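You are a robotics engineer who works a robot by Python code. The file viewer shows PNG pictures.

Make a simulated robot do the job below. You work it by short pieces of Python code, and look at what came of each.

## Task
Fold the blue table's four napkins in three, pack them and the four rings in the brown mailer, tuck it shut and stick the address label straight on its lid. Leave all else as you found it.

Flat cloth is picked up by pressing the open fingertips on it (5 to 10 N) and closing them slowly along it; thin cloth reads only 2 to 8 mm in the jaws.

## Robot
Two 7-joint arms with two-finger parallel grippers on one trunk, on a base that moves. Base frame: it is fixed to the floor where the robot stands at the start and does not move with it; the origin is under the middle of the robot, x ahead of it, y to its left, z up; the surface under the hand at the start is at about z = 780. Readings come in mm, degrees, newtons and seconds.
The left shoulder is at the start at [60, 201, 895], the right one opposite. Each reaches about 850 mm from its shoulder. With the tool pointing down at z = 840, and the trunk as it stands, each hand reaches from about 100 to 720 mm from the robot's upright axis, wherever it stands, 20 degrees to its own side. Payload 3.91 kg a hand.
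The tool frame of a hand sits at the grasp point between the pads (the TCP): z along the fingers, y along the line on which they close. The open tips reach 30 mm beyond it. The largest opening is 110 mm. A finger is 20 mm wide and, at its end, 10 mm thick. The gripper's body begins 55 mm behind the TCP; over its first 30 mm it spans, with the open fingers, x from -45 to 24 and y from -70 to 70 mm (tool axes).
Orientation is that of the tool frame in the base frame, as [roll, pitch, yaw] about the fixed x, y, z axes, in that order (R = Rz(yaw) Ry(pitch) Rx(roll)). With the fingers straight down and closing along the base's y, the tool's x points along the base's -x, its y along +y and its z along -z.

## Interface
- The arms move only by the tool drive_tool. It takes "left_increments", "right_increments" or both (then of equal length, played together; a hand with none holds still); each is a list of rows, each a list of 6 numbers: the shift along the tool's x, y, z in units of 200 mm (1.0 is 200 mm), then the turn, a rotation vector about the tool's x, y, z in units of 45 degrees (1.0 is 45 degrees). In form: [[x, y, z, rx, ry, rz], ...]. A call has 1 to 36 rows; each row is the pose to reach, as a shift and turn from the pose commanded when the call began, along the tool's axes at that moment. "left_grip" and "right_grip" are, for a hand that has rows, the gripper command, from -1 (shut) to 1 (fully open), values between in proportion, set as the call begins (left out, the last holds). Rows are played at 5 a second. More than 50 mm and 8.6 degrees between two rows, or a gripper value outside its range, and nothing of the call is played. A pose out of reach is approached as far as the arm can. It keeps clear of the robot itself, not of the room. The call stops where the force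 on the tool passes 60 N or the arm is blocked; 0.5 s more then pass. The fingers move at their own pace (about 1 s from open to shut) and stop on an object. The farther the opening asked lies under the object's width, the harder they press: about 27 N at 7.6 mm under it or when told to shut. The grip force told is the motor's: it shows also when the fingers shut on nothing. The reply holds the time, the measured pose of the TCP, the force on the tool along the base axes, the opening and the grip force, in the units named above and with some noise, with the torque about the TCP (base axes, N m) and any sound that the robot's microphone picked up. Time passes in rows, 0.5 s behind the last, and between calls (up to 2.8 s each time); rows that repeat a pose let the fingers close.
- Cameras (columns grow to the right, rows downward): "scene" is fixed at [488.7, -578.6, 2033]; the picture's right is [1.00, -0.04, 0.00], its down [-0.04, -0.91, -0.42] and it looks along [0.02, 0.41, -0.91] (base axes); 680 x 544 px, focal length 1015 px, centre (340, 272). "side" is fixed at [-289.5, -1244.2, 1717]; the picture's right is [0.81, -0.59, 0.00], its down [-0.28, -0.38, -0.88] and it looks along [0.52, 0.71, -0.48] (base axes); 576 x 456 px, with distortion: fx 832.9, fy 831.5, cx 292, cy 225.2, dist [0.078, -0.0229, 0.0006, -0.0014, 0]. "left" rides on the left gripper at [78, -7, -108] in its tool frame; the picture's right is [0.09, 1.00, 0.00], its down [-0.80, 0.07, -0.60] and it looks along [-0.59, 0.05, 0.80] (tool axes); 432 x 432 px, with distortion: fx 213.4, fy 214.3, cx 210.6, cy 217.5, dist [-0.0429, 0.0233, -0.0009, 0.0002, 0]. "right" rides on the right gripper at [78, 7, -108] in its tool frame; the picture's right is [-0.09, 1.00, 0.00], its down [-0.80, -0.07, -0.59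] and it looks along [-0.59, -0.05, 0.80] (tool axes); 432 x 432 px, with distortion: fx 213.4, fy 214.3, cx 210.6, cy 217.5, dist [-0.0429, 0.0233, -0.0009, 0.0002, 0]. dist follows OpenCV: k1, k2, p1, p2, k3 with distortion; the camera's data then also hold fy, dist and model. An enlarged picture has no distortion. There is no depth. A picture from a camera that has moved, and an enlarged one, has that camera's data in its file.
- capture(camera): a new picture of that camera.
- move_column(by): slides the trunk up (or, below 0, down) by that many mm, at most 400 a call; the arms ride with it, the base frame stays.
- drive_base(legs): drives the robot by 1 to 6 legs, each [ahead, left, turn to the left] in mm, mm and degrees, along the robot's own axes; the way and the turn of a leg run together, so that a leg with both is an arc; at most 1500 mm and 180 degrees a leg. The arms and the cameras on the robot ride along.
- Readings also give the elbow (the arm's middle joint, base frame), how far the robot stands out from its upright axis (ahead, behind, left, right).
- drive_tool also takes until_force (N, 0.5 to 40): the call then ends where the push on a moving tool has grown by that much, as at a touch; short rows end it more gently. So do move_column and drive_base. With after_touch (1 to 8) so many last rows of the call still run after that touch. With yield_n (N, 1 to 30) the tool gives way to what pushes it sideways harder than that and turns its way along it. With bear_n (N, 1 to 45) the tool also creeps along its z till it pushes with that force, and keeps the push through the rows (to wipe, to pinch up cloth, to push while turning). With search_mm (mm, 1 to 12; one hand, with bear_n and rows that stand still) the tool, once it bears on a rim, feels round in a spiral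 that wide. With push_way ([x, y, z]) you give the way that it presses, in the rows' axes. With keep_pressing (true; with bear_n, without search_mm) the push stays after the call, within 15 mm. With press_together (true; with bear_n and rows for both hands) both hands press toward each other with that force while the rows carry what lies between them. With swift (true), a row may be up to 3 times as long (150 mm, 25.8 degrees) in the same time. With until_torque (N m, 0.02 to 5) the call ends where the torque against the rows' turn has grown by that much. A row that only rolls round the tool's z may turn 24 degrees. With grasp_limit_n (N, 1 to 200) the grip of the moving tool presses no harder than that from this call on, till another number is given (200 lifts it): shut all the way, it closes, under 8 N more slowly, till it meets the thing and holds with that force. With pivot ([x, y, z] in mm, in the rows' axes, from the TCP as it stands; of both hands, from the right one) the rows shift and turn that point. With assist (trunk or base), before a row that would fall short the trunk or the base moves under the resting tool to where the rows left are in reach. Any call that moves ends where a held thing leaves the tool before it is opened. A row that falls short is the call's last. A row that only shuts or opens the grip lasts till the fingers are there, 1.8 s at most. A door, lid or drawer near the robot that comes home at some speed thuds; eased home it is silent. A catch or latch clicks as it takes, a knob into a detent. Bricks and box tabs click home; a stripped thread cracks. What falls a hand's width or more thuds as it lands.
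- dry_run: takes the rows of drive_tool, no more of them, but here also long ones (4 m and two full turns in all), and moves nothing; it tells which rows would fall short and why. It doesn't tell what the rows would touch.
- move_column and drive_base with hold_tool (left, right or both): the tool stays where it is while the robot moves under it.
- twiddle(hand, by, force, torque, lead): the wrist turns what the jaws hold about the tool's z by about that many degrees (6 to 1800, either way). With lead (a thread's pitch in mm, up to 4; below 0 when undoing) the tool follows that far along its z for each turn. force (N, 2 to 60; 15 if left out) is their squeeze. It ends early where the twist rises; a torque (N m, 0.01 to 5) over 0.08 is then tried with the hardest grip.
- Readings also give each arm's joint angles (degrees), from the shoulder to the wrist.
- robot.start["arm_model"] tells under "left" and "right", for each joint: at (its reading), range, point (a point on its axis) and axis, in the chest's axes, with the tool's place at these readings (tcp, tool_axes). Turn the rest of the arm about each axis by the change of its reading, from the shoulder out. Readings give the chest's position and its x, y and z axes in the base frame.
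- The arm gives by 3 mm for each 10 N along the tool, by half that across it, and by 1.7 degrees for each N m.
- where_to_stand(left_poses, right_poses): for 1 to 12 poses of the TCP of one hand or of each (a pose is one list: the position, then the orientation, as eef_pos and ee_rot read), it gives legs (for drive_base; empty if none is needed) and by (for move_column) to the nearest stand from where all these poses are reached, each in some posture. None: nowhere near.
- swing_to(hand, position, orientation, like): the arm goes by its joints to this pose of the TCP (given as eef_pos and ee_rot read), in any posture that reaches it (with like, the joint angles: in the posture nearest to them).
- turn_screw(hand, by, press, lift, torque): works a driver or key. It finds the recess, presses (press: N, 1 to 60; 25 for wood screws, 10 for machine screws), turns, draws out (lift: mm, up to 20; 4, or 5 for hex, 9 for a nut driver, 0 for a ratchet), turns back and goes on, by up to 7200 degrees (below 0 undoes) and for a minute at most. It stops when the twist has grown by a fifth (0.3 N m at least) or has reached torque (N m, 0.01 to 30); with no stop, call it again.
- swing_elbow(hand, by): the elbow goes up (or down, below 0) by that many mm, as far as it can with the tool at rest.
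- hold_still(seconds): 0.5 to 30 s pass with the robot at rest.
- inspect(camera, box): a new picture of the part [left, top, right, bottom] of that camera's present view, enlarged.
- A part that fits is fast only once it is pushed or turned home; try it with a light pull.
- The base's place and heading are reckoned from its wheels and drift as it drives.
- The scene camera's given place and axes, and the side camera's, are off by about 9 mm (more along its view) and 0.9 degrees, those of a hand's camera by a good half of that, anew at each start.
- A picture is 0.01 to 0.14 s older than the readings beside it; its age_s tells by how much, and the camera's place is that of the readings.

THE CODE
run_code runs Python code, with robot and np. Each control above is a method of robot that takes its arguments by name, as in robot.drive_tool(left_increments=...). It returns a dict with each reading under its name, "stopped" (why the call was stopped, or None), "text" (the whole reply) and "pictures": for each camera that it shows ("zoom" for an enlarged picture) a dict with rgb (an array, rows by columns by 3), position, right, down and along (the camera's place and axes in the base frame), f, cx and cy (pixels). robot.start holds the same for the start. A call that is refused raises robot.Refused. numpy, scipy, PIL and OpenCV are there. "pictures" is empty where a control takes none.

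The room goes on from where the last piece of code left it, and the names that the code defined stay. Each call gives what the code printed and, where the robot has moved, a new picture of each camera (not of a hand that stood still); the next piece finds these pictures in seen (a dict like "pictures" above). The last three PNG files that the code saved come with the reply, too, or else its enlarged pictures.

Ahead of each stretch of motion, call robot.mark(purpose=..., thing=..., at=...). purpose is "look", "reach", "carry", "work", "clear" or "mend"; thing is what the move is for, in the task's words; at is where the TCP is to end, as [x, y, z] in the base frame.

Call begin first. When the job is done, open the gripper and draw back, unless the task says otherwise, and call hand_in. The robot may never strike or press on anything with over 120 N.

Request:
begin()

```text
The code runs in /workdir/runs/start0.
time_s: 0.0
left_eef_pos: [441.2, 62.1, 1078.9]
left_ee_rot: [-180.0, -0.1, -180.0]
left_contact_force: [0.0, 0.0, 0.0]
left_torque: [0.0, 0.0, 0.0]
left_opening: 110.0
left_finger_force: 0.0
left_joint angles: [-36.5, 26.5, -2.9, 60.6, -15.7, 103.8, 31.4]
left_elbow: [181.0, 221.0, 1210.0]
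right_eef_pos: [334.0, -295.1, 1031.8]
right_ee_rot: [180.0, 0.0, -180.0]
right_contact_force: [0.0, 0.0, 0.0]
right_torque: [0.0, 0.0, 0.0]
right_opening: 110.0
right_finger_force: 0.0
right_joint angles: [-1.4, -6.4, 4.3, 93.1, -19.6, 95.0, 4.2]
right_elbow: [23.0, -317.0, 1210.0]
trunk travel left (down, up): [-339.0, 251.0]
robot x, y, heading: [-0.7, 2.5, -0.1]
stands out: [490.0, 290.0, 300.0, 380.0]
chest position: [1.2, -0.5, 894.8]
chest axes: [[1.0, 0.0, -0.0013], [0.0, 1.0, 0.0006], [0.0013, -0.0006, 1.0]]
at 0 s; pictures: scene, right, left, side
```

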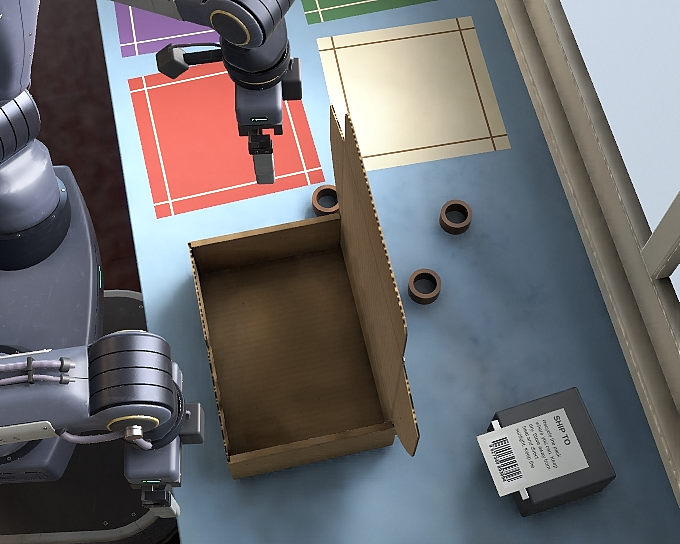

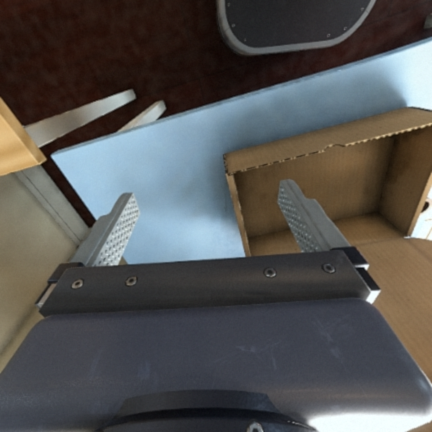

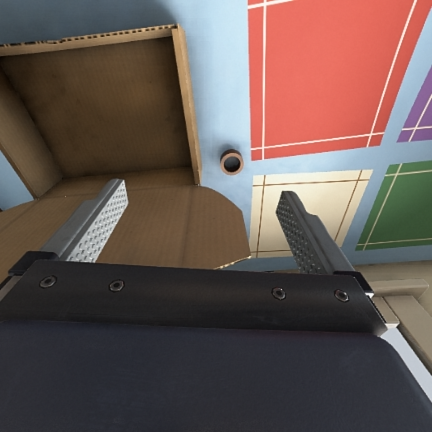

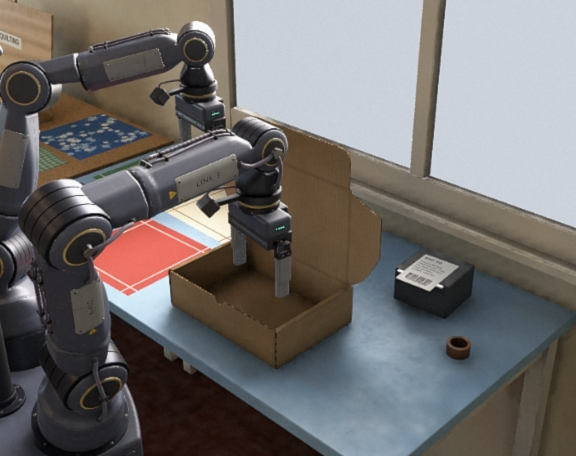

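```python
import numpy as np, cv2, json
from PIL import Image
print(robot.start.keys())
for k,v in robot.start.items():
    if k not in('pictures','text'): print(k, v)
for c,p in robot.start['pictures'].items():
    print(c, {k:(v if k!='rgb' else v.shape) for k,v in p.items()})
z1=robot.inspect(camera='scene', box=[160,80,460,500])
z2=robot.inspect(camera='side', box=[150,110,400,380])
z3=robot.inspect(camera='scene', box=[460,370,640,530])
print(z1['text'])
for z in (z1,z2,z3):
    p=z['pictures']['zoom']; print({k:(v if k!='rgb' else v.shape) for k,v in p.items()})
```

```text
dict_keys(['stopped', 'text', 'time_s', 'left_eef_pos', 'left_ee_rot', 'left_contact_force', 'left_torque', 'left_opening', 'left_finger_force', 'left_joint angles', 'left_elbow', 'right_eef_pos', 'right_ee_rot', 'right_contact_force', 'right_torque', 'right_opening', 'right_finger_force', 'right_joint angles', 'right_elbow', 'trunk travel left (down, up)', 'robot x, y, heading', 'stands out', 'chest position', 'chest axes', 'pictures', 'arm_model'])
stopped None
time_s 0.0
left_eef_pos [441.2, 62.1, 1078.9]
left_ee_rot [-180.0, -0.1, -180.0]
left_contact_force [0.0, 0.0, 0.0]
left_torque [0.0, 0.0, 0.0]
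left_opening 110.0
left_finger_force 0.0
left_joint angles [-36.5, 26.5, -2.9, 60.6, -15.7, 103.8, 31.4]
left_elbow [181.0, 221.0, 1210.0]
right_eef_pos [334.0, -295.1, 1031.8]
right_ee_rot [180.0, 0.0, -180.0]
right_contact_force [0.0, 0.0, 0.0]
right_torque [0.0, 0.0, 0.0]
right_opening 110.0
right_finger_force 0.0
right_joint angles [-1.4, -6.4, 4.3, 93.1, -19.6, 95.0, 4.2]
right_elbow [23.0, -317.0, 1210.0]
trunk travel left (down, up) [-339.0, 251.0]
robot x, y, heading [-0.7, 2.5, -0.1]
stands out [490.0, 290.0, 300.0, 380.0]
chest position [1.2, -0.5, 894.8]
chest axes [[1.0, 0.0, -0.0013], [0.0, 1.0, 0.0006], [0.0013, -0.0006, 1.0]]
arm_model {'left': {'at': [-36.49, 26.51, -2.88, 60.58, -15.74, 103.83, 31.44], 'range': [[-129.0, 129.0], [-84.0, 118.0], [-147.0, 147.0], [2.0, 152.0], [-164.0, 164.0], [-115.0, 115.0], [-172.0, 172.0]], 'point': [[59.0, 146.6, -151.0], [58.8, 201.9, 0.2], [95.1, 207.8, 94.7], [179.7, 221.5, 315.2], [262.4, 170.9, 339.3], [438.0, 63.5, 390.4], [438.1, 63.4, 320.4]], 'axis': [[-0.0012, 0.3434, 0.9392], [0.5951, 0.7551, -0.2753], [-0.3576, -0.058, -0.9321], [0.5581, 0.7869, -0.2631], [-0.8279, 0.5066, -0.241], [0.5219, 0.853, 0.0002], [-0.0017, 0.0008, 1.0]], 'slides': [False, False, False, False, False, False, False], 'tcp': [438.4, 63.3, 185.4], 'tool_axes': [[-1.0, 0.0003, -0.0017], [0.0003, 1.0, -0.0008], [0.0017, -0.0008, -1.0]]}, 'right': {'at': [-1.38, -6.37, 4.31, 93.08, -19.55, 94.97, 4.19], 'range': [[-129.0, 129.0], [-84.0, 118.0], [-147.0, 147.0], [2.0, 152.0], [-164.0, 164.0], [-115.0, 115.0], [-172.0, 172.0]], 'point': [[59.0, -145.8, -150.8], [58.8, -200.9, 0.4], [47.5, -235.7, 95.0], [21.0, -316.8, 315.7], [120.1, -309.4, 324.5], [330.9, -293.8, 343.4], [331.1, -293.9, 273.4]], 'axis': [[0.0012, 0.3424, -0.9396], [-0.0246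, 0.9393, 0.3422], [-0.112, -0.3428, 0.9327], [-0.0991, 0.9378, 0.3327], [0.9934, 0.0735, 0.0888], [-0.0737, 0.9973, -0.0006], [0.0023, -0.0004, -1.0]], 'slides': [False, False, False, False, False, False, False], 'tcp': [331.4, -293.9, 138.4], 'tool_axes': [[-1.0, -0.0006, -0.0023], [-0.0006, 1.0, -0.0004], [0.0023, -0.0004, -1.0]]}}
scene {'position': array([ 488.7, -578.6, 2033. ]), 'right': array([ 0.9991, -0.0433,  0.    ]), 'down': array([-0.0394, -0.9088, -0.4153]), 'along': array([ 0.018 ,  0.4149, -0.9097]), 'f': 1015.1, 'cx': 340.0, 'cy': 272.0, 'age_s': 0.036, 'rgb': (544, 680, 3)}
right {'position': array([ 255.1, -288.7, 1140.5]), 'right': array([8.680e-02, 9.963e-01, 6.000e-04]), 'down': array([ 0.8007, -0.0701,  0.5949]), 'along': array([ 0.5927, -0.0511, -0.8038]), 'f': 213.4, 'cx': 210.6, 'cy': 217.5, 'fy': 214.3, 'dist': array([-0.0429,  0.0233, -0.0009,  0.0002,  0.    ]), 'model': 'radial', 'age_s': 0.043, 'rgb': (432, 432, 3)}
left {'position': array([ 363.1,   56. , 1185.4]), 'right': array([-8.830e-02,  9.961e-01,  3.000e-04]), 'down': array([0.801 , 0.0708, 0.5945]), 'along': array([ 0.5922,  0.0528, -0.8041]), 'f': 213.4, 'cx': 210.6, 'cy': 217.5, 'fy': 214.3, 'dist': array([-0.0429,  0.0233, -0.0009,  0.0002,  0.    ]), 'model': 'radial', 'age_s': 0.037, 'rgb': (432, 432, 3)}
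side {'position': array([ -289.5, -1244.2,  1717. ]), 'right': array([ 0.8066, -0.5911,  0.    ]), 'down': array([-0.2815, -0.3841, -0.8793]), 'along': array([ 0.5198,  0.7093, -0.4762]), 'f': 832.9, 'cx': 292.0, 'cy': 225.2, 'fy': 831.5, 'dist': array([ 0.078 , -0.0229,  0.0006, -0.0014,  0.    ]), 'model': 'radial', 'age_s': 0.028, 'rgb': (456, 576, 3)}
1.30 times; it has an f, cx and cy of its own
{'position': array([ 488.7, -578.6, 2033. ]), 'right': array([ 0.9991, -0.0433,  0.    ]), 'down': array([-0.0394, -0.9088, -0.4153]), 'along': array([ 0.018 ,  0.4149, -0.9097]), 'f': 1314.8, 'cx': 378.9, 'cy': 248.7, 'age_s': 0.036, 'rgb': (544, 680, 3)}
{'position': array([ -289.5, -1244.2,  1717. ]), 'right': array([ 0.8066, -0.5911,  0.    ]), 'down': array([-0.2815, -0.3841, -0.8793]), 'along': array([ 0.5198,  0.7093, -0.4762]), 'f': 1402.9, 'cx': 316.2, 'cy': 194.0, 'age_s': 0.028, 'rgb': (454, 576, 3)}
{'position': array([ 488.7, -578.6, 2033. ]), 'right': array([ 0.9991, -0.0433,  0.    ]), 'down': array([-0.0394, -0.9088, -0.4153]), 'along': array([ 0.018 ,  0.4149, -0.9097]), 'f': 3451.4, 'cx': -374.0, 'cy': -333.2, 'age_s': 0.036, 'rgb': (544, 680, 3)}
at 0 s; pictures: 002_zoom.png, 003_zoom.png, 004_zoom.png
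```

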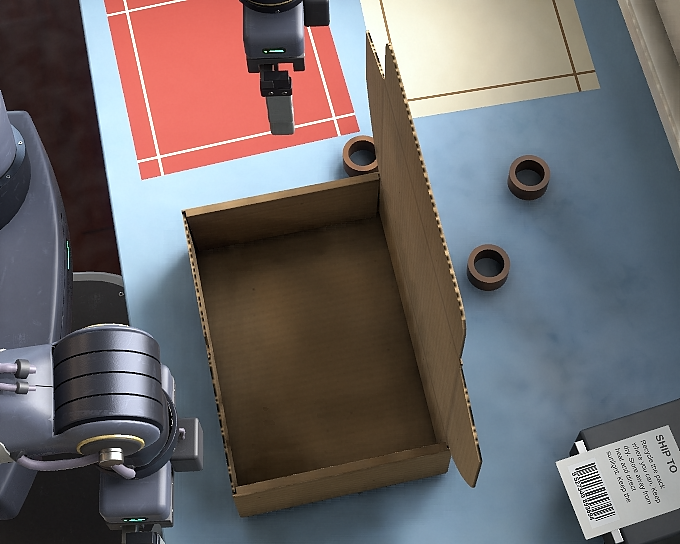

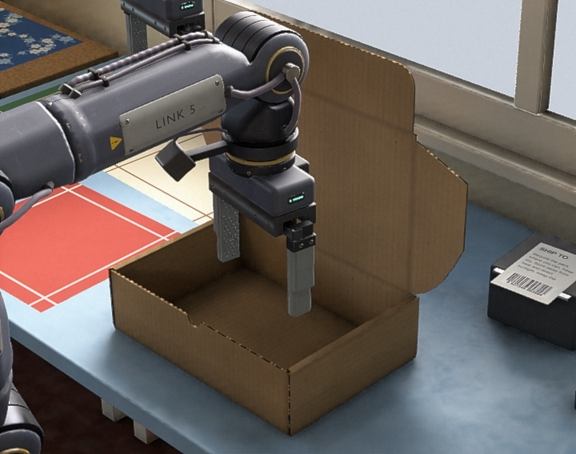

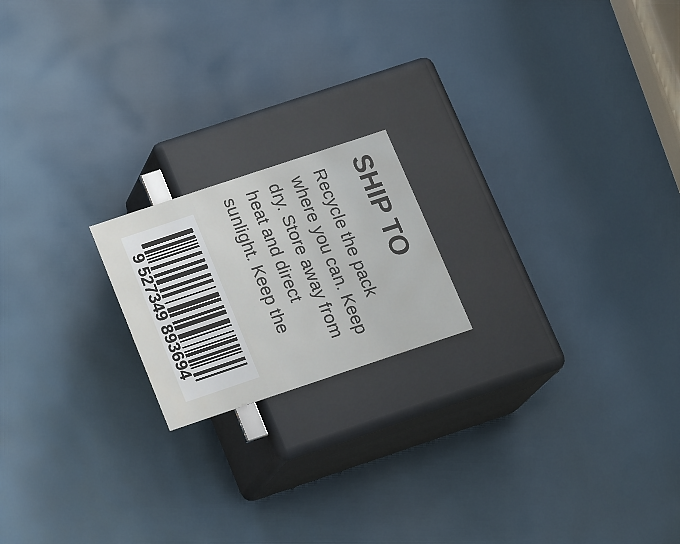

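```python
from scipy.spatial.transform import Rotation as Rot, Slerp
np.set_printoptions(precision=1, suppress=True, linewidth=160)
S=robot.start['pictures']
def ray(p,u,v):
    x=(u-p['cx'])/p['f']; y=(v-p['cy'])/p.get('fy',p['f'])
    if 'dist' in p and p['dist'] is not None:
        K=np.array([[p['f'],0,p['cx']],[0,p.get('fy',p['f']),p['cy']],[0,0,1]])
        x,y=cv2.undistortPointsIter(np.array([[[u,v]]],float),K,np.array(p['dist'],float),None,None,(3,50,1e-9))[0,0]
    d=x*np.array(p['right'])+y*np.array(p['down'])+np.array(p['along'])
    return np.array(p['position'],float), d/np.linalg.norm(d)
def onz(p,u,v,z=780):
    o,d=ray(p,u,v); return o+d*(z-o[2])/d[2]
def proj(p,X):
    X=np.array(X,float)-p['position']
    c=np.array([X@p['right'],X@p['down'],X@p['along']])
    x,y=c[0]/c[2],c[1]/c[2]
    if 'dist' in p and p['dist'] is not None:
        k1,k2,p1,p2,k3=p['dist']; r2=x*x+y*y; s=1+k1*r2+k2*r2*r2+k3*r2**3
        x,y=x*s+2*p1*x*y+p2*(r2+2*x*x), y*s+p1*(r2+2*y*y)+2*p2*x*y
    return np.array([p['f']*x+p['cx'],p.get('fy',p['f'])*y+p['cy']])
def tri(*obs):
    A=np.zeros((3,3));b=np.zeros(3);R=[]
    for p,u,v in obs:
        o,d=ray(p,u,v);M=np.eye(3)-np.outer(d,d);A+=M;b+=M@o;R.append((o,M))
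    X=np.linalg.solve(A,b)
    return X,[round(float(np.linalg.norm(M@(X-o))),1) for o,M in R]
def zoom(cam,box):
    return robot.inspect(camera=cam,box=box)['pictures']['zoom']
def save(p,name,scale=1):
    im=Image.fromarray(p['rgb'] if isinstance(p,dict) else p)
    if scale!=1: im=im.resize((int(im.width*scale),int(im.height*scale)),Image.LANCZOS)
    im.save(name)
A=zoom('scene',[300,90,440,260]); B=zoom('scene',[330,320,450,480]); C=zoom('side',[240,110,400,300])
```

```text
at 0 s; pictures: 005_zoom.png, 006_zoom.png, 007_zoom.png
```

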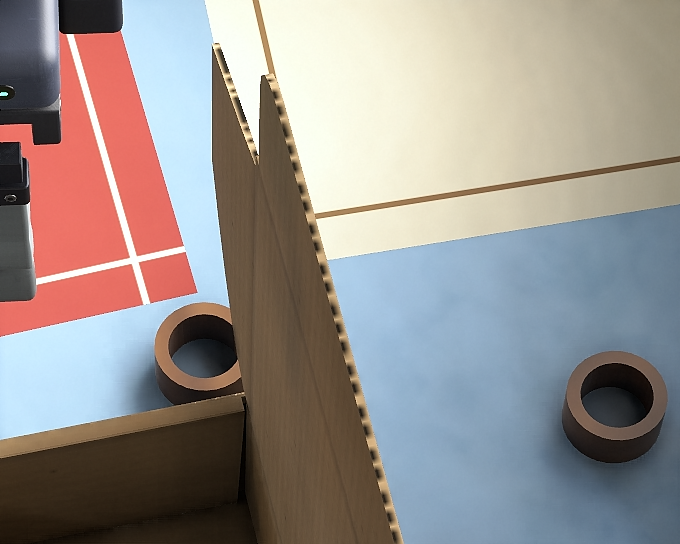

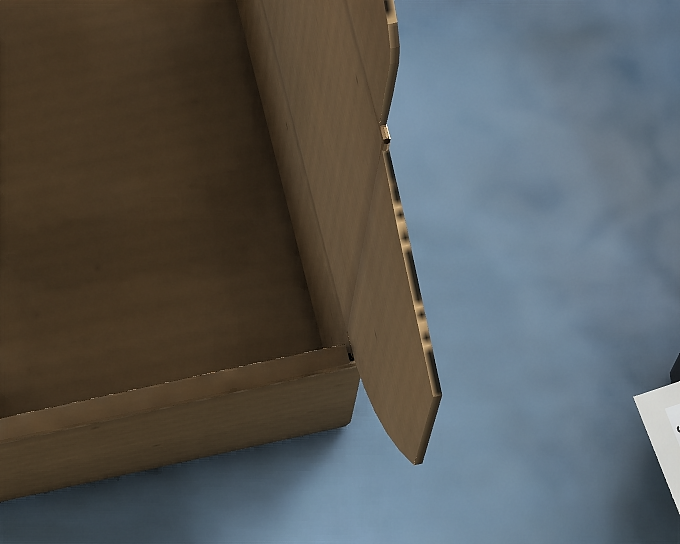

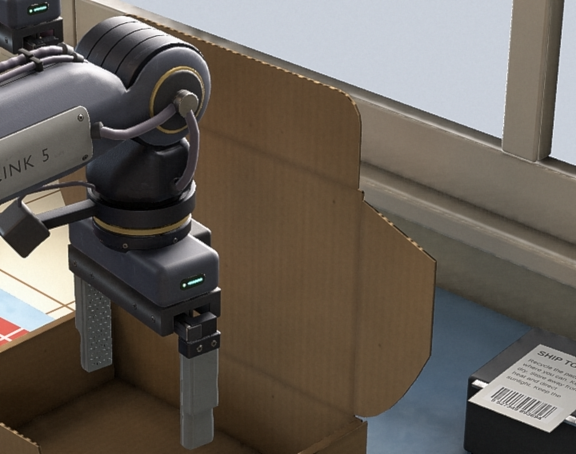

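```python
L1=zoom('left',[0,0,280,280]); L2=zoom('left',[200,0,432,280]); R1=zoom('right',[200,80,432,330])
```

```text
at 0 s; pictures: 008_zoom.png, 009_zoom.png, 010_zoom.png
```

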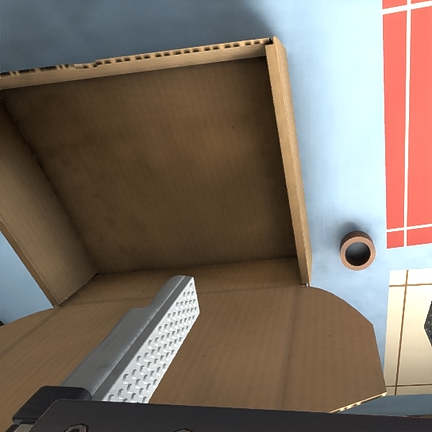

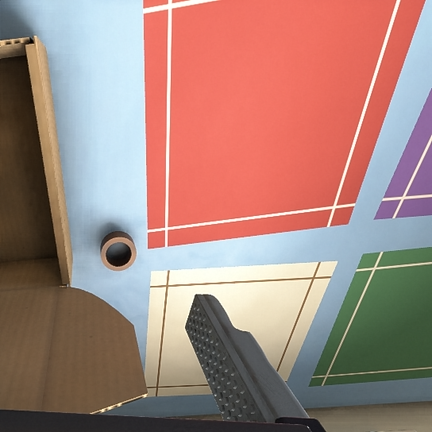

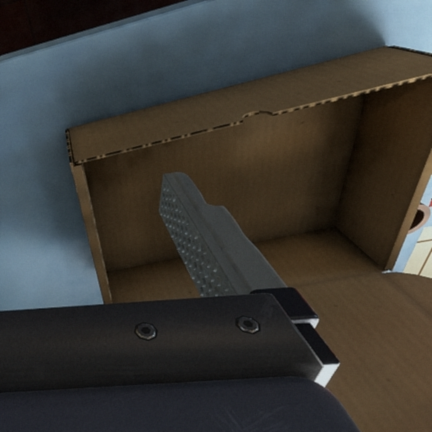

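```python
D1=zoom('side',[160,250,300,375]); D2=zoom('side',[380,235,500,370]); D3=zoom('side',[0,60,260,300])
```

```text
at 0 s; pictures: 011_zoom.png, 012_zoom.png, 013_zoom.png
```

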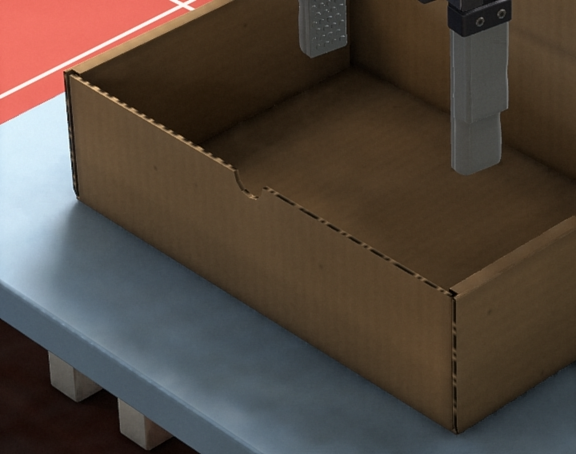

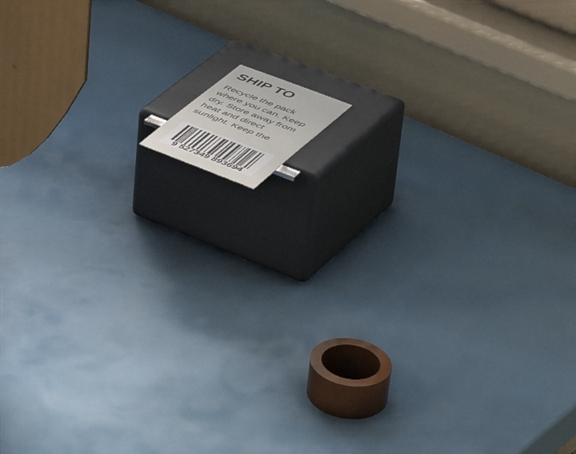

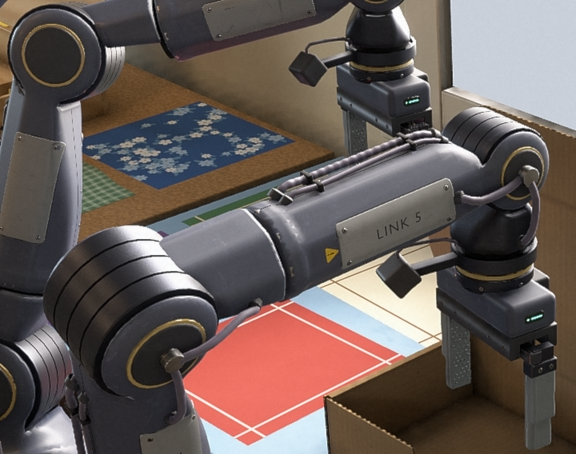

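```python
sc,sd,lf,rt=S['scene'],S['side'],S['left'],S['right']
print('red scene', [onz(sc,*q) for q in [(128,79),(157,219),(326,181)]])
print('red left', [onz(lf,*q) for q in [(251,161),(382,146)]])
print('cream scene',[onz(sc,*q) for q in [(317,38),(471,16),(511,148)]])
print('cream left',[onz(lf,*q) for q in [(253,175),(373,169)]])
print('purple',[onz(sc,*q) for q in [(122,58)]], onz(lf,397,143))
print('green',[onz(sc,*q) for q in [(307,25)]], onz(lf,388,164),onz(lf,355,251))
print('rings',[onz(sc,*q,z=805) for q in [(326,198),(456,214),(424,284)]], onz(lf,232,163,805), onz(sd,458,343,805))
print('box front left top',tri((sc,189,243),(sd,169,269),(lf,178,25)))
print('box front right top',tri((sc,229,462),(sd,276,330),(rt,224,155)))
print('box back right top',tri((sc,395,424),(sd,352,286)))
print('box back left top',tri((sc,340,214),(lf,201,185)))
print('box front right bottom',tri((sc,233,479),(sd,276,368)))
print('box back right bottom',tri((sc,393,445),(sd,351,323)))
print('table edge', onz(sc,100,0),onz(sc,183,543), onz(rt,51,155), onz(sd,410,455),onz(sd,575,306))
for n,p in S.items(): save(p,f'{n}.png',2)
```

```text
red scene [array([212.4, 321.4, 780. ]), array([262.9,  84.8, 780. ]), array([499.8, 135.1, 780. ])]
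red left [array([516.4, 150.2, 780. ]), array([463.2, 396.2, 780. ])]
cream scene [array([495.5, 384.1, 780. ]), array([732.9, 415.3, 780. ]), array([767.5, 177.9, 780. ])]
cream left [array([545.7, 160.3, 780. ]), array([509.6, 404.2, 780. ])]
purple [array([201.8, 359.9, 780. ])] [455.3 421.6 780. ]
green [array([481.1, 409.1, 780. ])] [496.6 429.  780. ] [739.8 484.  780. ]
rings [array([498.6,  94.1, 805. ]), array([675. ,  61.6, 805. ]), array([623.2, -40.8, 805. ])] [514.  109.7 805. ] [ 683.3 -427.1  805. ]
box front left top (array([329.4,   9.4, 869.6]), [11.7, 6.1, 8.4])
box front right top (array([ 369.3, -283.6,  874.4]), [4.1, 11.5, 14.8])
box back right top (array([ 569.6, -254.1,  882. ]), [3.7, 3.7])
box back left top (array([523.5,  47.3, 863.8]), [11.9, 11.9])
box front right bottom (array([ 372.3, -291.1,  806.3]), [1.8, 1.8])
box back right bottom (array([ 570.3, -256.3,  799.4]), [2.6, 2.6])
table edge [162.8 470.8 780. ] [ 308.2 -358.9  780. ] [ 361.4 -578.9  780. ] [ 436.8 -564.2  780. ] [ 987.9 -453.9  780. ]
at 0 s; pictures: right.png, left.png, side.png
```

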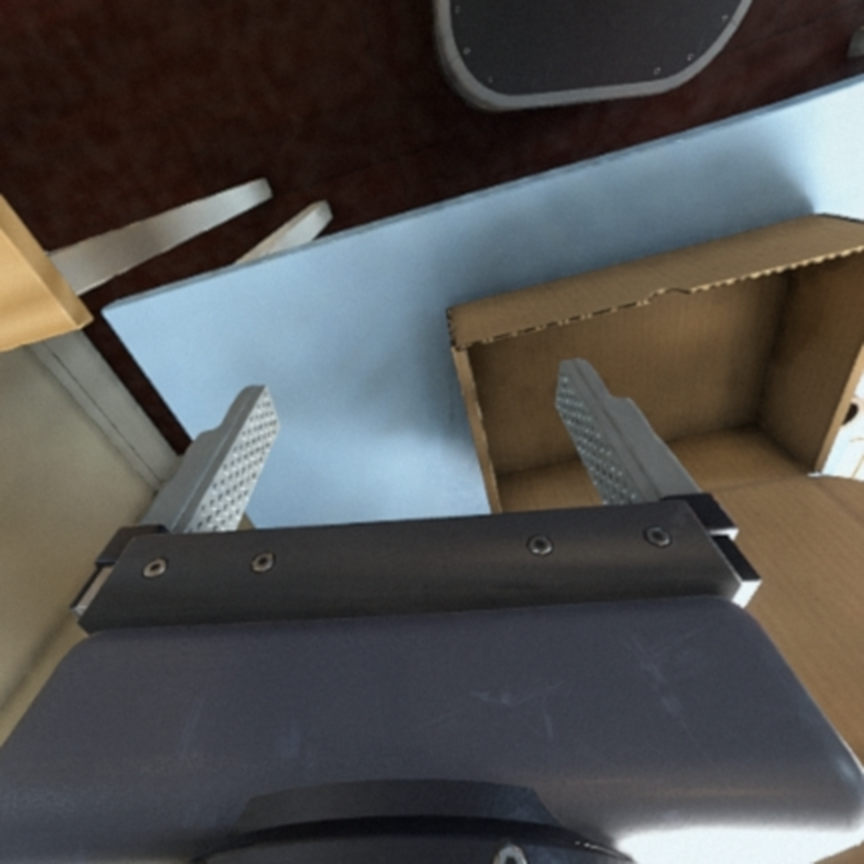

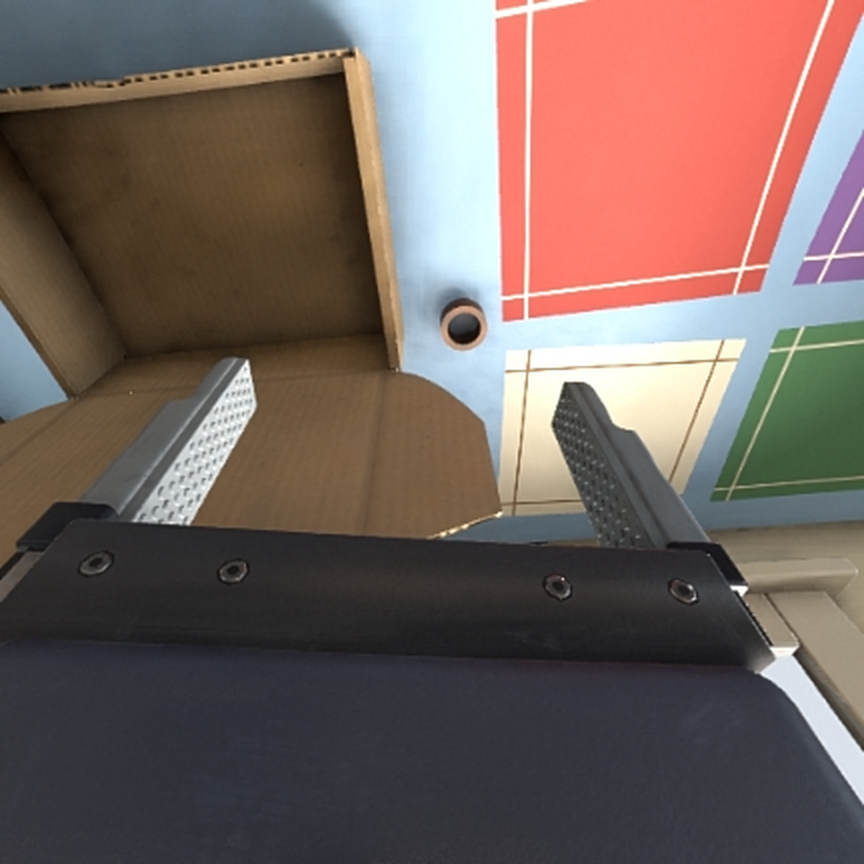

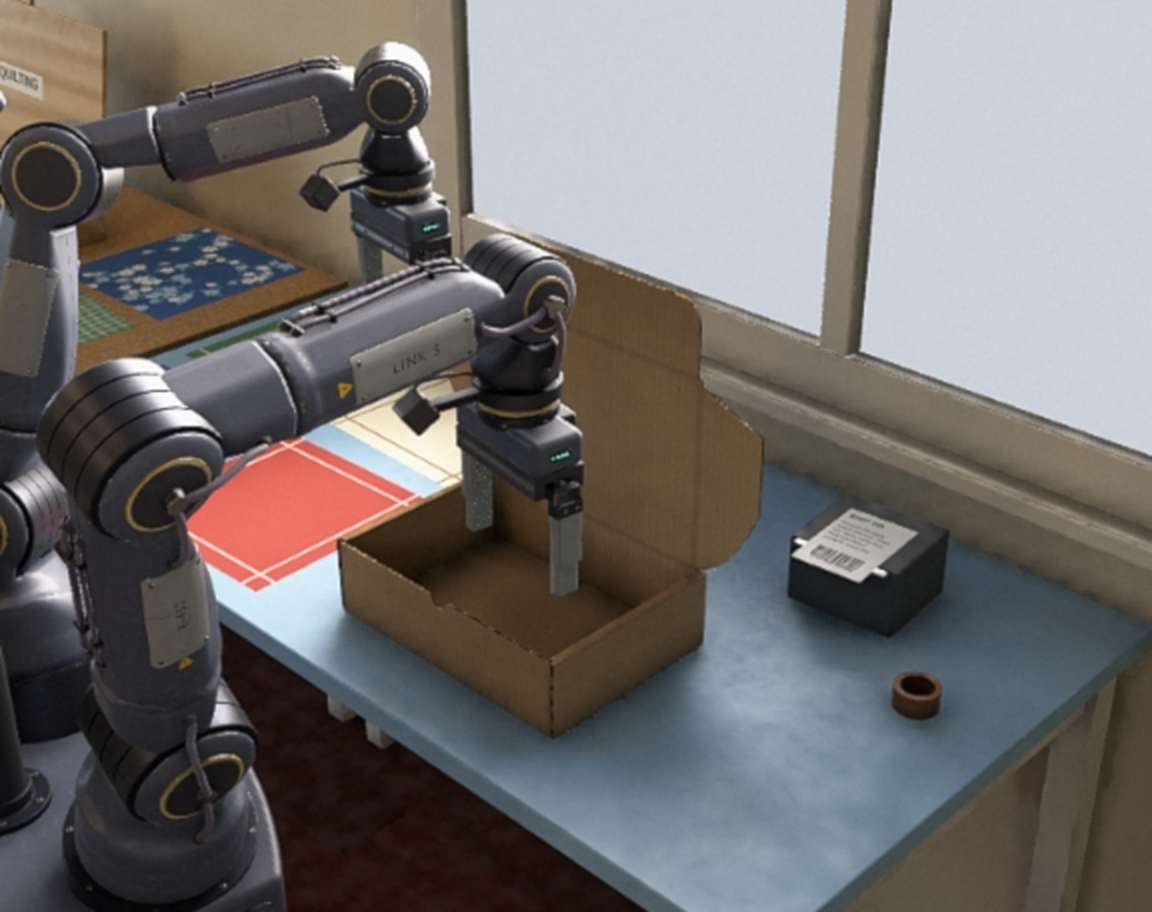

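```python
from PIL import ImageDraw
def patch(cam,base,u,v,half=14):
    H,W=base['rgb'].shape[:2]
    hw=W/12; hh=H/12
    l=min(max(u-hw,0),W-2*hw); t=min(max(v-hh,0),H-2*hh)
    p=zoom(cam,[int(l),int(t),int(l+2*hw),int(t+2*hh)])
    o,d=ray(base,u,v); q=proj(p,o+d*500)
    return p,q
def montage(items,name,R=60,sc_=2,cols=5):
    n=len(items); rows=(n+cols-1)//cols; T=2*R*sc_
    M=Image.new('RGB',(cols*T,rows*T))
    for i,(lab,p,q) in enumerate(items):
        x,y=int(round(q[0])),int(round(q[1]))
        im=Image.fromarray(p['rgb']).crop((x-R,y-R,x+R,y+R))
        a=np.array(im).astype(float); g=min(4,230/max(np.percentile(a,98),1)); 
        im=Image.fromarray(np.clip(a*g,0,255).astype(np.uint8)).resize((T,T),Image.BICUBIC)
        d=ImageDraw.Draw(im); cx=(q[0]-x+R+.5)*sc_; cy=(q[1]-y+R+.5)*sc_
        for a_,b_ in((-14,-5),(5,14)):
            d.line([cx+a_,cy,cx+b_,cy],fill=(0,255,0)); d.line([cx,cy+a_,cx,cy+b_],fill=(0,255,0))
        d.text((3,3),f'{i} {lab}',fill=(255,255,0)); d.rectangle([0,0,T-1,T-1],outline=(255,255,255))
        M.paste(im,((i%cols)*T,(i//cols)*T))
    M.save(name)
F={'scene':{'red_nl':(128,79),'red_nr':(157,219),'red_fr':(326,181),'cream_nl':(317,38),'cream_fl':(471,16),'cream_fr':(511,148),'pur_nr':(122,58),'gr_nr':(307,25),
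 'ring1':(326,198),'FLt':(189,243),'FRt':(229,462),'FRb':(233,479),'BRt':(395,424),'BRb':(393,445),'BLt':(340,214),'lab_nl':(477,435),'lab_nr':(500,497),'lab_fr':(589,467),'lab_fl':(564,408),'Ltip':(265,183)},
 'side':{'red_nr':(128,295),'red_fr':(212,248),'FLt':(169,269),'FLb':(172,305),'FRt':(276,330),'FRb':(276,368),'BRt':(352,286),'BRb':(351,323),'lab_nl':(396,277),'lab_nr':(430,291),'lab_fr':(459,265),'lab_fl':(425,254),'Rtip1':(282,297),'Rtip2':(240,265),'tabFR':(575,312)},
 'left':{'red_fr':(251,161),'red_fl':(382,146),'cream_nr':(253,175),'cream_nl':(373,169),'pur_fr':(397,143),'gr_nr':(388,164),'gr_fr':(355,251),'ring1':(232,163),'FLt':(179,24),'BLt':(201,186)},
 'right':{'FRt':(226,174),'FRb':(224,155),'FLb':(410,106),'BLt':(410,237),'tabNR':(51,155)}}
P={}
for cam,fs in F.items():
    P[cam]=[(k,)+patch(cam,S[cam],*q) for k,q in fs.items()]
montage(P['scene'],'m1.png'); montage(P['side'],'m2.png'); montage(P['left']+P['right'],'m3.png')
```

```text
at 0 s; pictures: m1.png, m2.png, m3.png
```

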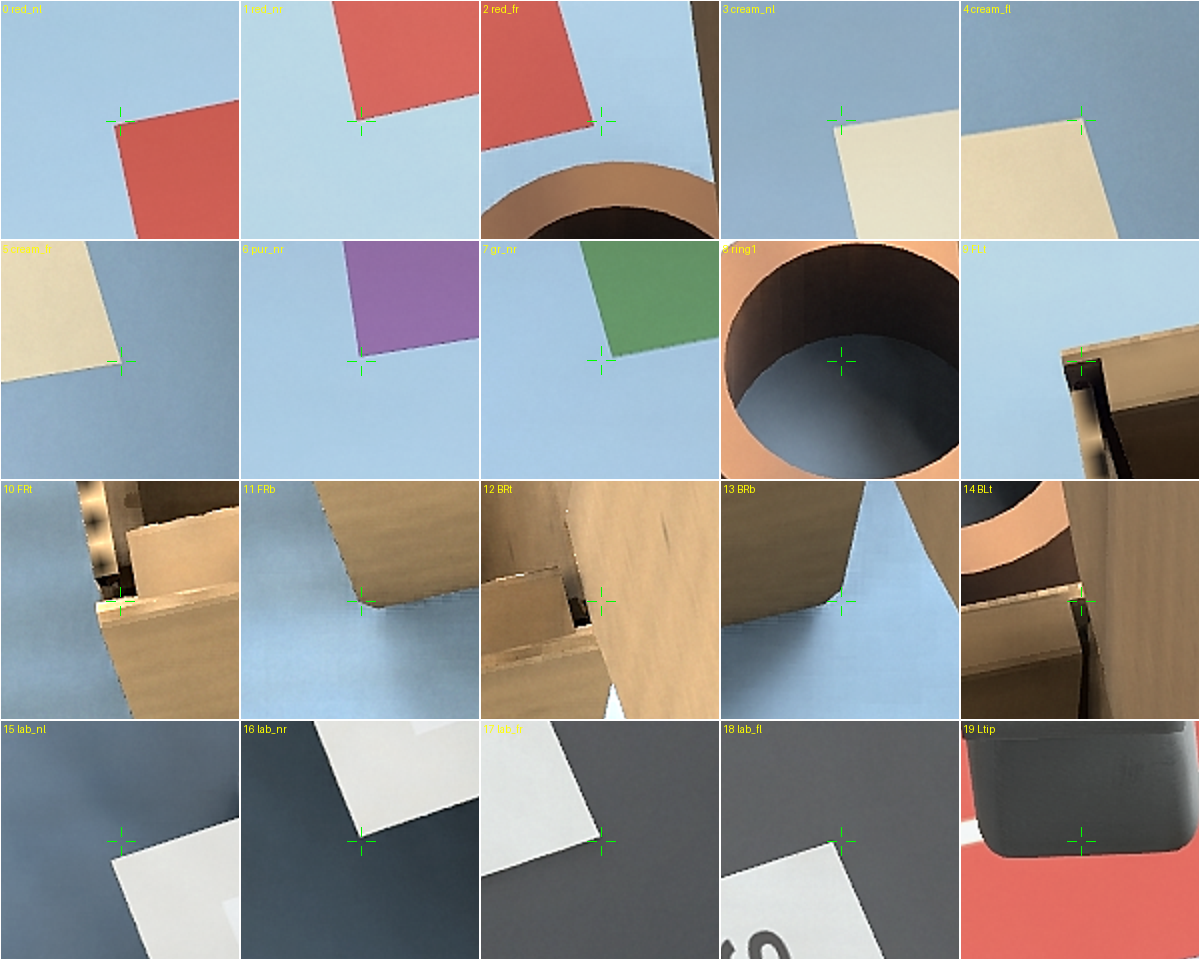

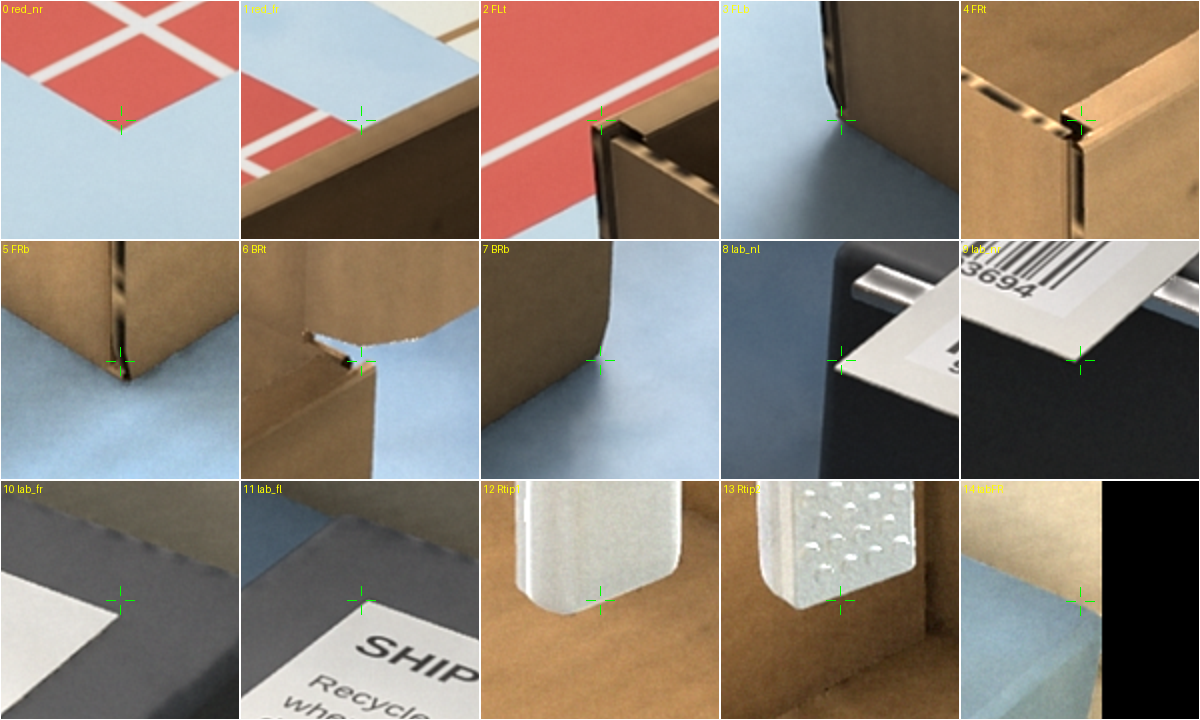

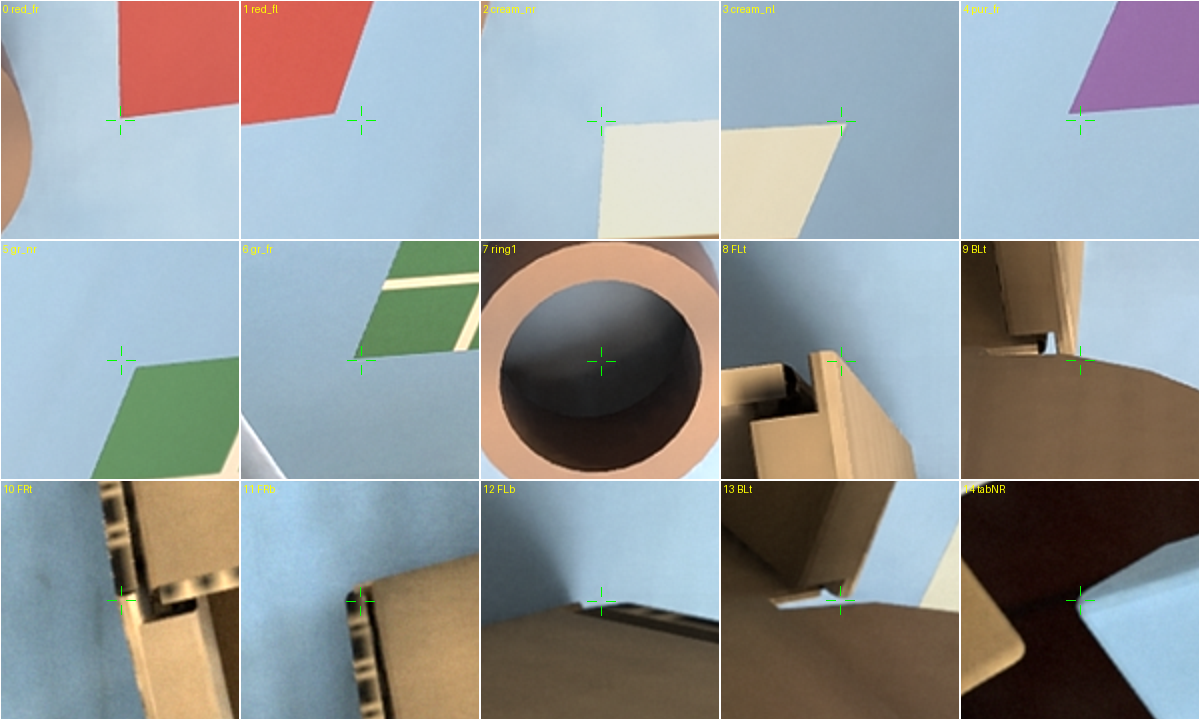

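```python
def pose_of(r,h): 
    return np.array(r[h+'_eef_pos'],float), Rot.from_euler('xyz',r[h+'_ee_rot'],degrees=True).as_matrix()
it=[]
for h in('left','right'):
    p0,R0=pose_of(robot.start,h)
    for t in [(10,55,30),(-10,55,30),(10,-55,30),(-10,-55,30)]:
        q=proj(S[h],p0+R0@np.array(t)); it.append((f'{h}{t}',)+patch(h,S[h],*q))
montage(it,'m4.png',R=70,cols=4)
TIPS=it
```

```text
at 0 s; pictures: m4.png
```

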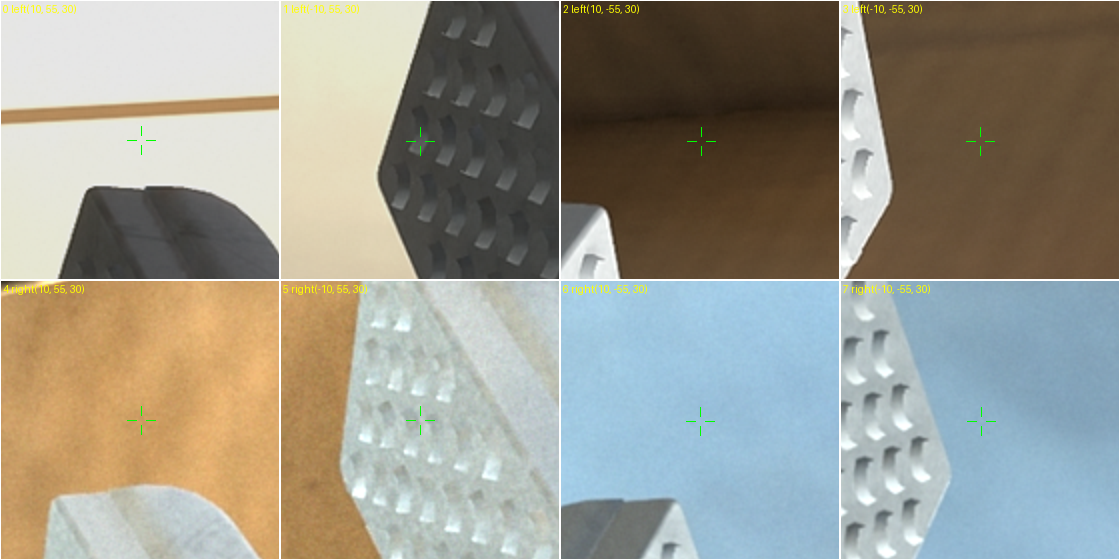

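```python
from scipy.optimize import least_squares
def mpx(items,i,mx,my,R=60,sc_=2,cols=5):
    lab,p,q=items[i]; T=2*R*sc_
    x,y=int(round(q[0])),int(round(q[1]))
    return p,(x-R+(mx-(i%cols)*T)/sc_-.5, y-R+(my-(i//cols)*T)/sc_-.5)
def meta(p): return {k:v for k,v in p.items() if k!='rgb'}
OBS=[] # cam, pic, px, name, sigma(deg)
def add(cam,items,i,mx,my,name=None,sig=0.04,**k):
    p,q=mpx(items,i,mx,my,**k); OBS.append((cam,meta(p),q,name or items[i][0],sig))
for i,m in {0:(114,126),1:(357,120),2:(594,126),3:(833,127),4:(1083,117),5:(122,363),6:(360,356),7:(613,356),8:(862,361),9:(1061,352),10:(98,607),11:(372,606),15:(111,860),16:(359,836),17:(601,837),18:(833,842),19:(1090,854)}.items(): add('scene',P['scene'],i,*m,sig=0.05 if i in(8,9,10,11,19) else 0.025)
for i,m in {0:(121,131),2:(592,127),3:(840,122),4:(1082,145),5:(128,380),8:(836,369),9:(1076,360),10:(120,615),11:(368,601),12:(620,592),13:(857,587)}.items(): add('side',P['side'],i,*m,sig=0.05 if i in(2,3,4,5,12) else 0.025)
LR=P['left']+P['right']
for i,m in {0:(120,118),1:(335,113),2:(605,126),3:(847,124),4:(1069,114),5:(136,367),6:(353,359),7:(601,376),8:(822,352)}.items(): add('left',LR,i,*m,sig=0.1)
for i,m in {10:(135,620),11:(355,592),12:(578,602)}.items(): add('right',LR,i,*m,sig=0.25)
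KNOWN={}
for i,m in enumerate([(89,186),(377,178),(607,204),(893,190),(51,497),(340,470),(677,498),(952,472)]):
    h='left' if i<4 else 'right'; t=[(10,55,30),(-10,55,30),(10,-55,30),(-10,-55,30)][i%4]
    p0,R0=pose_of(robot.start,h); KNOWN[f'tip{i}']=p0+R0@np.array(t)
    add(h,TIPS,i,*m,name=f'tip{i}',sig=0.25,R=70,cols=4)
pL,RL=pose_of(robot.start,'left'); pR,RR=pose_of(robot.start,'right')
KNOWN['Ltip']=pL+RL@np.array([0,-63,29]); KNOWN['Rtip1']=pR+RR@np.array([0,-63,29]); KNOWN['Rtip2']=pR+RR@np.array([0,55,30])
CAL={c:np.zeros(6) for c in S}
def cal(p,c,x=None):
    x=CAL[c] if x is None else x
    M=np.array([p['right'],p['down'],p['along']],float).T
    M2=M@Rot.from_rotvec(x[3:],degrees=True).as_matrix()
    q=dict(p); q['position']=np.array(p['position'])+M@x[:3]; q['right'],q['down'],q['along']=M2.T; q['cam']=c
    return q
def BA(ztab=780,zs=3,verbose=True,flat=lambda n:n[:3] in('red','cre','pur','gr_') or n in('FRb','FLb')):
    names=sorted({o[3] for o in OBS if o[3] not in KNOWN}); cams=list(S)
    X0=[]
    for n in names:
        ob=[(o[1],*o[2]) for o in OBS if o[3]==n]
        X0.append(tri(*ob)[0] if len(ob)>1 and not flat(n) else onz(*ob[0]))
    rays=[ray(o[1],*o[2]) for o in OBS]; Ms=[np.array([o[1]['right'],o[1]['down'],o[1]['along']]).T for o in OBS]
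    dc=[M.T@r[1] for M,r in zip(Ms,rays)]
    def res(x):
        C={c:x[6*i:6*i+6] for i,c in enumerate(cams)}; Rc={c:Rot.from_rotvec(C[c][3:],degrees=True).as_matrix() for c in cams}
        zt=x[24]; X=dict(zip(names,x[25:].reshape(-1,3))); X.update(KNOWN); r=[]
        for o,ry,M,d in zip(OBS,rays,Ms,dc):
            e=Rc[o[0]].T@(M.T@(X[o[3]]-ry[0])-C[o[0]][:3]); e/=np.linalg.norm(e)
            r+=list(np.degrees(e-d)/o[4])
        for c in cams:
            s=np.array([5,5,9,.55,.55,.55])*(1 if c in('scene','side') else .6); r+=list(C[c]/s)
        r.append((zt-ztab)/zs)
        for n in names:
            if flat(n): r.append((X[n][2]-zt-1)/.6)
        return np.array(r)
    x0=np.r_[np.zeros(24),ztab,np.ravel(X0)]
    s=least_squares(res,x0,loss='soft_l1',f_scale=2)
    for i,c in enumerate(cams): CAL[c]=s.x[6*i:6*i+6]
    X=dict(zip(names,s.x[25:].reshape(-1,3)))
    if verbose:
        print({c:np.round(v,2).tolist() for c,v in CAL.items()},'zt',s.x[24],'cost',s.cost)
        rr=np.linalg.norm(s.fun[:3*len(OBS)].reshape(-1,3),axis=1)
        print([(o[0],o[3],round(e,1)) for o,e in zip(OBS,rr) if e>1.5])
        for n in names: print(n,X[n])
    return X
X=BA()
def dist(a,b): d=X[b]-X[a]; return round(np.linalg.norm(d),1), round(np.degrees(np.arctan2(d[1],d[0])),1)
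for a,b in [('red_nr','red_fr'),('red_nl','red_fl'),('red_nr','red_nl'),('red_fr','red_fl'),('cream_nr','cream_fr'),('cream_nl','cream_fl'),('cream_nr','cream_nl'),('cream_fr','cream_fl'),('pur_nr','pur_fr'),('gr_nr','gr_fr'),('FRt','FLt'),('lab_nr','lab_fr'),('lab_nr','lab_nl')]: print(a,b,dist(a,b))
```

```text
{'scene': [1.38, -6.33, -7.71, 0.42, 0.5, -0.24], 'right': [2.28, -2.77, -5.52, 0.24, 0.41, 0.17], 'left': [4.09, -3.0, 2.93, 0.09, -0.01, 0.36], 'side': [-1.55, 1.59, 0.4, -0.06, -0.24, -0.21]} zt 779.5772410117851 cost 13.187623954566167
[('scene', 'Ltip', np.float64(1.8))]
FLb [330.   19.2 780.6]
FLt [329.8  21.3 863.4]
FRb [ 382.3 -270.7  780.6]
FRt [ 381.9 -270.8  863.4]
cream_fl [750.8 441.6 780.6]
cream_fr [785.5 199.2 780.6]
cream_nl [508.6 406.5 780.6]
cream_nr [543.1 164.2 780.6]
gr_fr [736.3 480.9 780.6]
gr_nr [496.5 433.4 780.6]
lab_fl [ 789.8 -217.1  853.5]
lab_fr [ 810.5 -290.2  853.3]
lab_nl [ 680.1 -248.1  852.7]
lab_nr [ 700.5 -321.2  852.9]
pur_fr [453.7 420.8 780.6]
pur_nr [212.7 381.3 780.6]
red_fl [461.4 392.9 780.6]
red_fr [513.1 153.7 780.6]
red_nl [222.8 340.8 780.6]
red_nr [274.5 101.9 780.6]
ring1 [514.7 114.5 801.4]
red_nr red_fr (np.float64(244.1), np.float64(12.3))
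red_nl red_fl (np.float64(244.2), np.float64(12.3))
red_nr red_nl (np.float64(244.5), np.float64(102.2))
red_fr red_fl (np.float64(244.7), np.float64(102.2))
cream_nr cream_fr (np.float64(244.9), np.float64(8.2))
cream_nl cream_fl (np.float64(244.7), np.float64(8.2))
cream_nr cream_nl (np.float64(244.8), np.float64(98.1))
cream_fr cream_fl (np.float64(244.8), np.float64(98.1))
pur_nr pur_fr (np.float64(244.3), np.float64(9.3))
gr_nr gr_fr (np.float64(244.4), np.float64(11.2))
FRt FLt (np.float64(296.7), np.float64(100.1))
lab_nr lab_fr (np.float64(114.3), np.float64(15.7))
lab_nr lab_nl (np.float64(75.9), np.float64(105.6))
at 0 s; pictures: none, as the robot has not moved
```

```python
sc,sd,lf,rt=[cal(S[c],c) for c in('scene','side','left','right')]
Ac,Bc,Cc=cal(A,'scene'),cal(B,'scene'),cal(C,'side')
th=np.radians(10.1); U=np.array([np.cos(th),np.sin(th),0]); V=np.array([-np.sin(th),np.cos(th),0]); Z=np.array([0,0,1.])
def uv(p): p=np.array(p); return np.array([p@U,p@V,p[2]])
def xyz(u,v,z): return u*U+v*V+z*Z
for n in X: print(n,uv(X[n]))
print('wing R top tip',[uv(t) if i==0 else t for i,t in enumerate(tri((Bc,440,395),(Cc,436,260)))])
print('wing R low tip',[uv(t) if i==0 else t for i,t in enumerate(tri((Bc,420,463),(Cc,430,356)))])
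print('wing R root',[uv(t) if i==0 else t for i,t in enumerate(tri((Bc,386,143),(Cc,362,191)))])
p,q=mpx(P['side'],6,373,362); p2,q2=mpx(P['scene'],12,595,630)
print('BRt',uv(onz(cal(p,'side'),*q,863.4)),uv(onz(cal(p2,'scene'),*q2,863.4)))
p,q=mpx(P['scene'],14,1082,585); print('BLt',uv(onz(cal(p,'scene'),*q,863.4)))
p,q=mpx(P['scene'],14,1082,600); print('BLt inner',uv(onz(cal(p,'scene'),*q,863.4)), uv(onz(cal(p,'scene'),*mpx(P['scene'],14,1080,645)[1],863.4)))
p,q=mpx(P['scene'],10,128,530); print('FRt inner',uv(onz(cal(p,'scene'),*q,863.4)))
p,q=mpx(P['scene'],9,1112,412); print('FLt inner',uv(onz(cal(p,'scene'),*q,863.4)))
print('table edge',[uv(onz(sc,*q)) for q in[(100,0),(146,290),(183,543)]],uv(onz(rt,51,155)),uv(onz(sd,575,313)))
print('far edge',[uv(onz(sc,*q)) for q in[(497,0),(679,500)]])
for q in[(165,358),(188,372)]: print('leg',uv(onz(sd,*q,0)))
print('brown table',[uv(onz(sd,*q)) for q in[(175,141),(75,178)]], 'blue end',[uv(onz(sd,*q)) for q in[(140,158),(76,180)]])
E1=zoom('scene',[400,190,480,310]); E2=zoom('scene',[0,200,200,544]); E3=zoom('side',[60,130,180,200])
```

```text
FLb [328.3 -38.9 780.6]
FLt [328.5 -36.8 863.4]
FRb [ 328.9 -333.6  780.6]
FRt [ 328.5 -333.5  863.4]
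cream_fl [816.6 303.  780.6]
cream_fr [808.2  58.4 780.6]
cream_nl [572.  311.  780.6]
cream_nr [563.5  66.4 780.6]
gr_fr [809.2 344.4 780.6]
gr_nr [564.8 339.6 780.6]
lab_fl [ 739.5 -352.3  853.5]
lab_fr [ 747.1 -427.9  853.3]
lab_nl [ 626.  -363.5  852.7]
lab_nr [ 633.4 -439.1  852.9]
pur_fr [520.5 334.7 780.6]
pur_nr [276.3 338.1 780.6]
red_fl [523.2 305.9 780.6]
red_fr [532.1  61.3 780.6]
red_nl [279.1 296.4 780.6]
red_nr [288.1  52.1 780.6]
ring1 [526.8  22.5 801.4]
wing R top tip [array([ 532.8, -393.1, 1029. ]), [0.4, 0.4]]
wing R low tip [array([ 533.1, -392.5,  946.7]), [0.4, 0.4]]
wing R root [array([ 531.3, -322.2, 1061.5]), [0.8, 0.8]]
BRt [ 532.4 -334.4  863.4] [ 531.6 -333.   863.4]
BLt [531.1 -36.  863.4]
BLt inner [530.7 -37.8 863.4] [529.3 -43.2 863.4]
FRt inner [ 332.7 -326.1  863.4]
FLt inner [332.3 -44.6 863.4]
table edge [array([257. , 455.3, 780. ]), array([258.2, -52.5, 780. ]), array([ 255.2, -397. ,  780. ])] [ 249.4 -626.7  780. ] [ 862.7 -626.2  780. ]
far edge [array([864.9, 324.8, 780. ]), array([ 866. , -478.3,  780. ])]
leg [810.7 679.1   0. ]
leg [816.2 567.1   0. ]
brown table [array([868.6, 618.7, 780. ]), array([528.6, 608.6, 780. ])] blue end [array([724.8, 592.7, 780. ]), array([523.6, 596.4, 780. ])]
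at 0 s; pictures: 072_zoom.png, 073_zoom.png, 074_zoom.png
```

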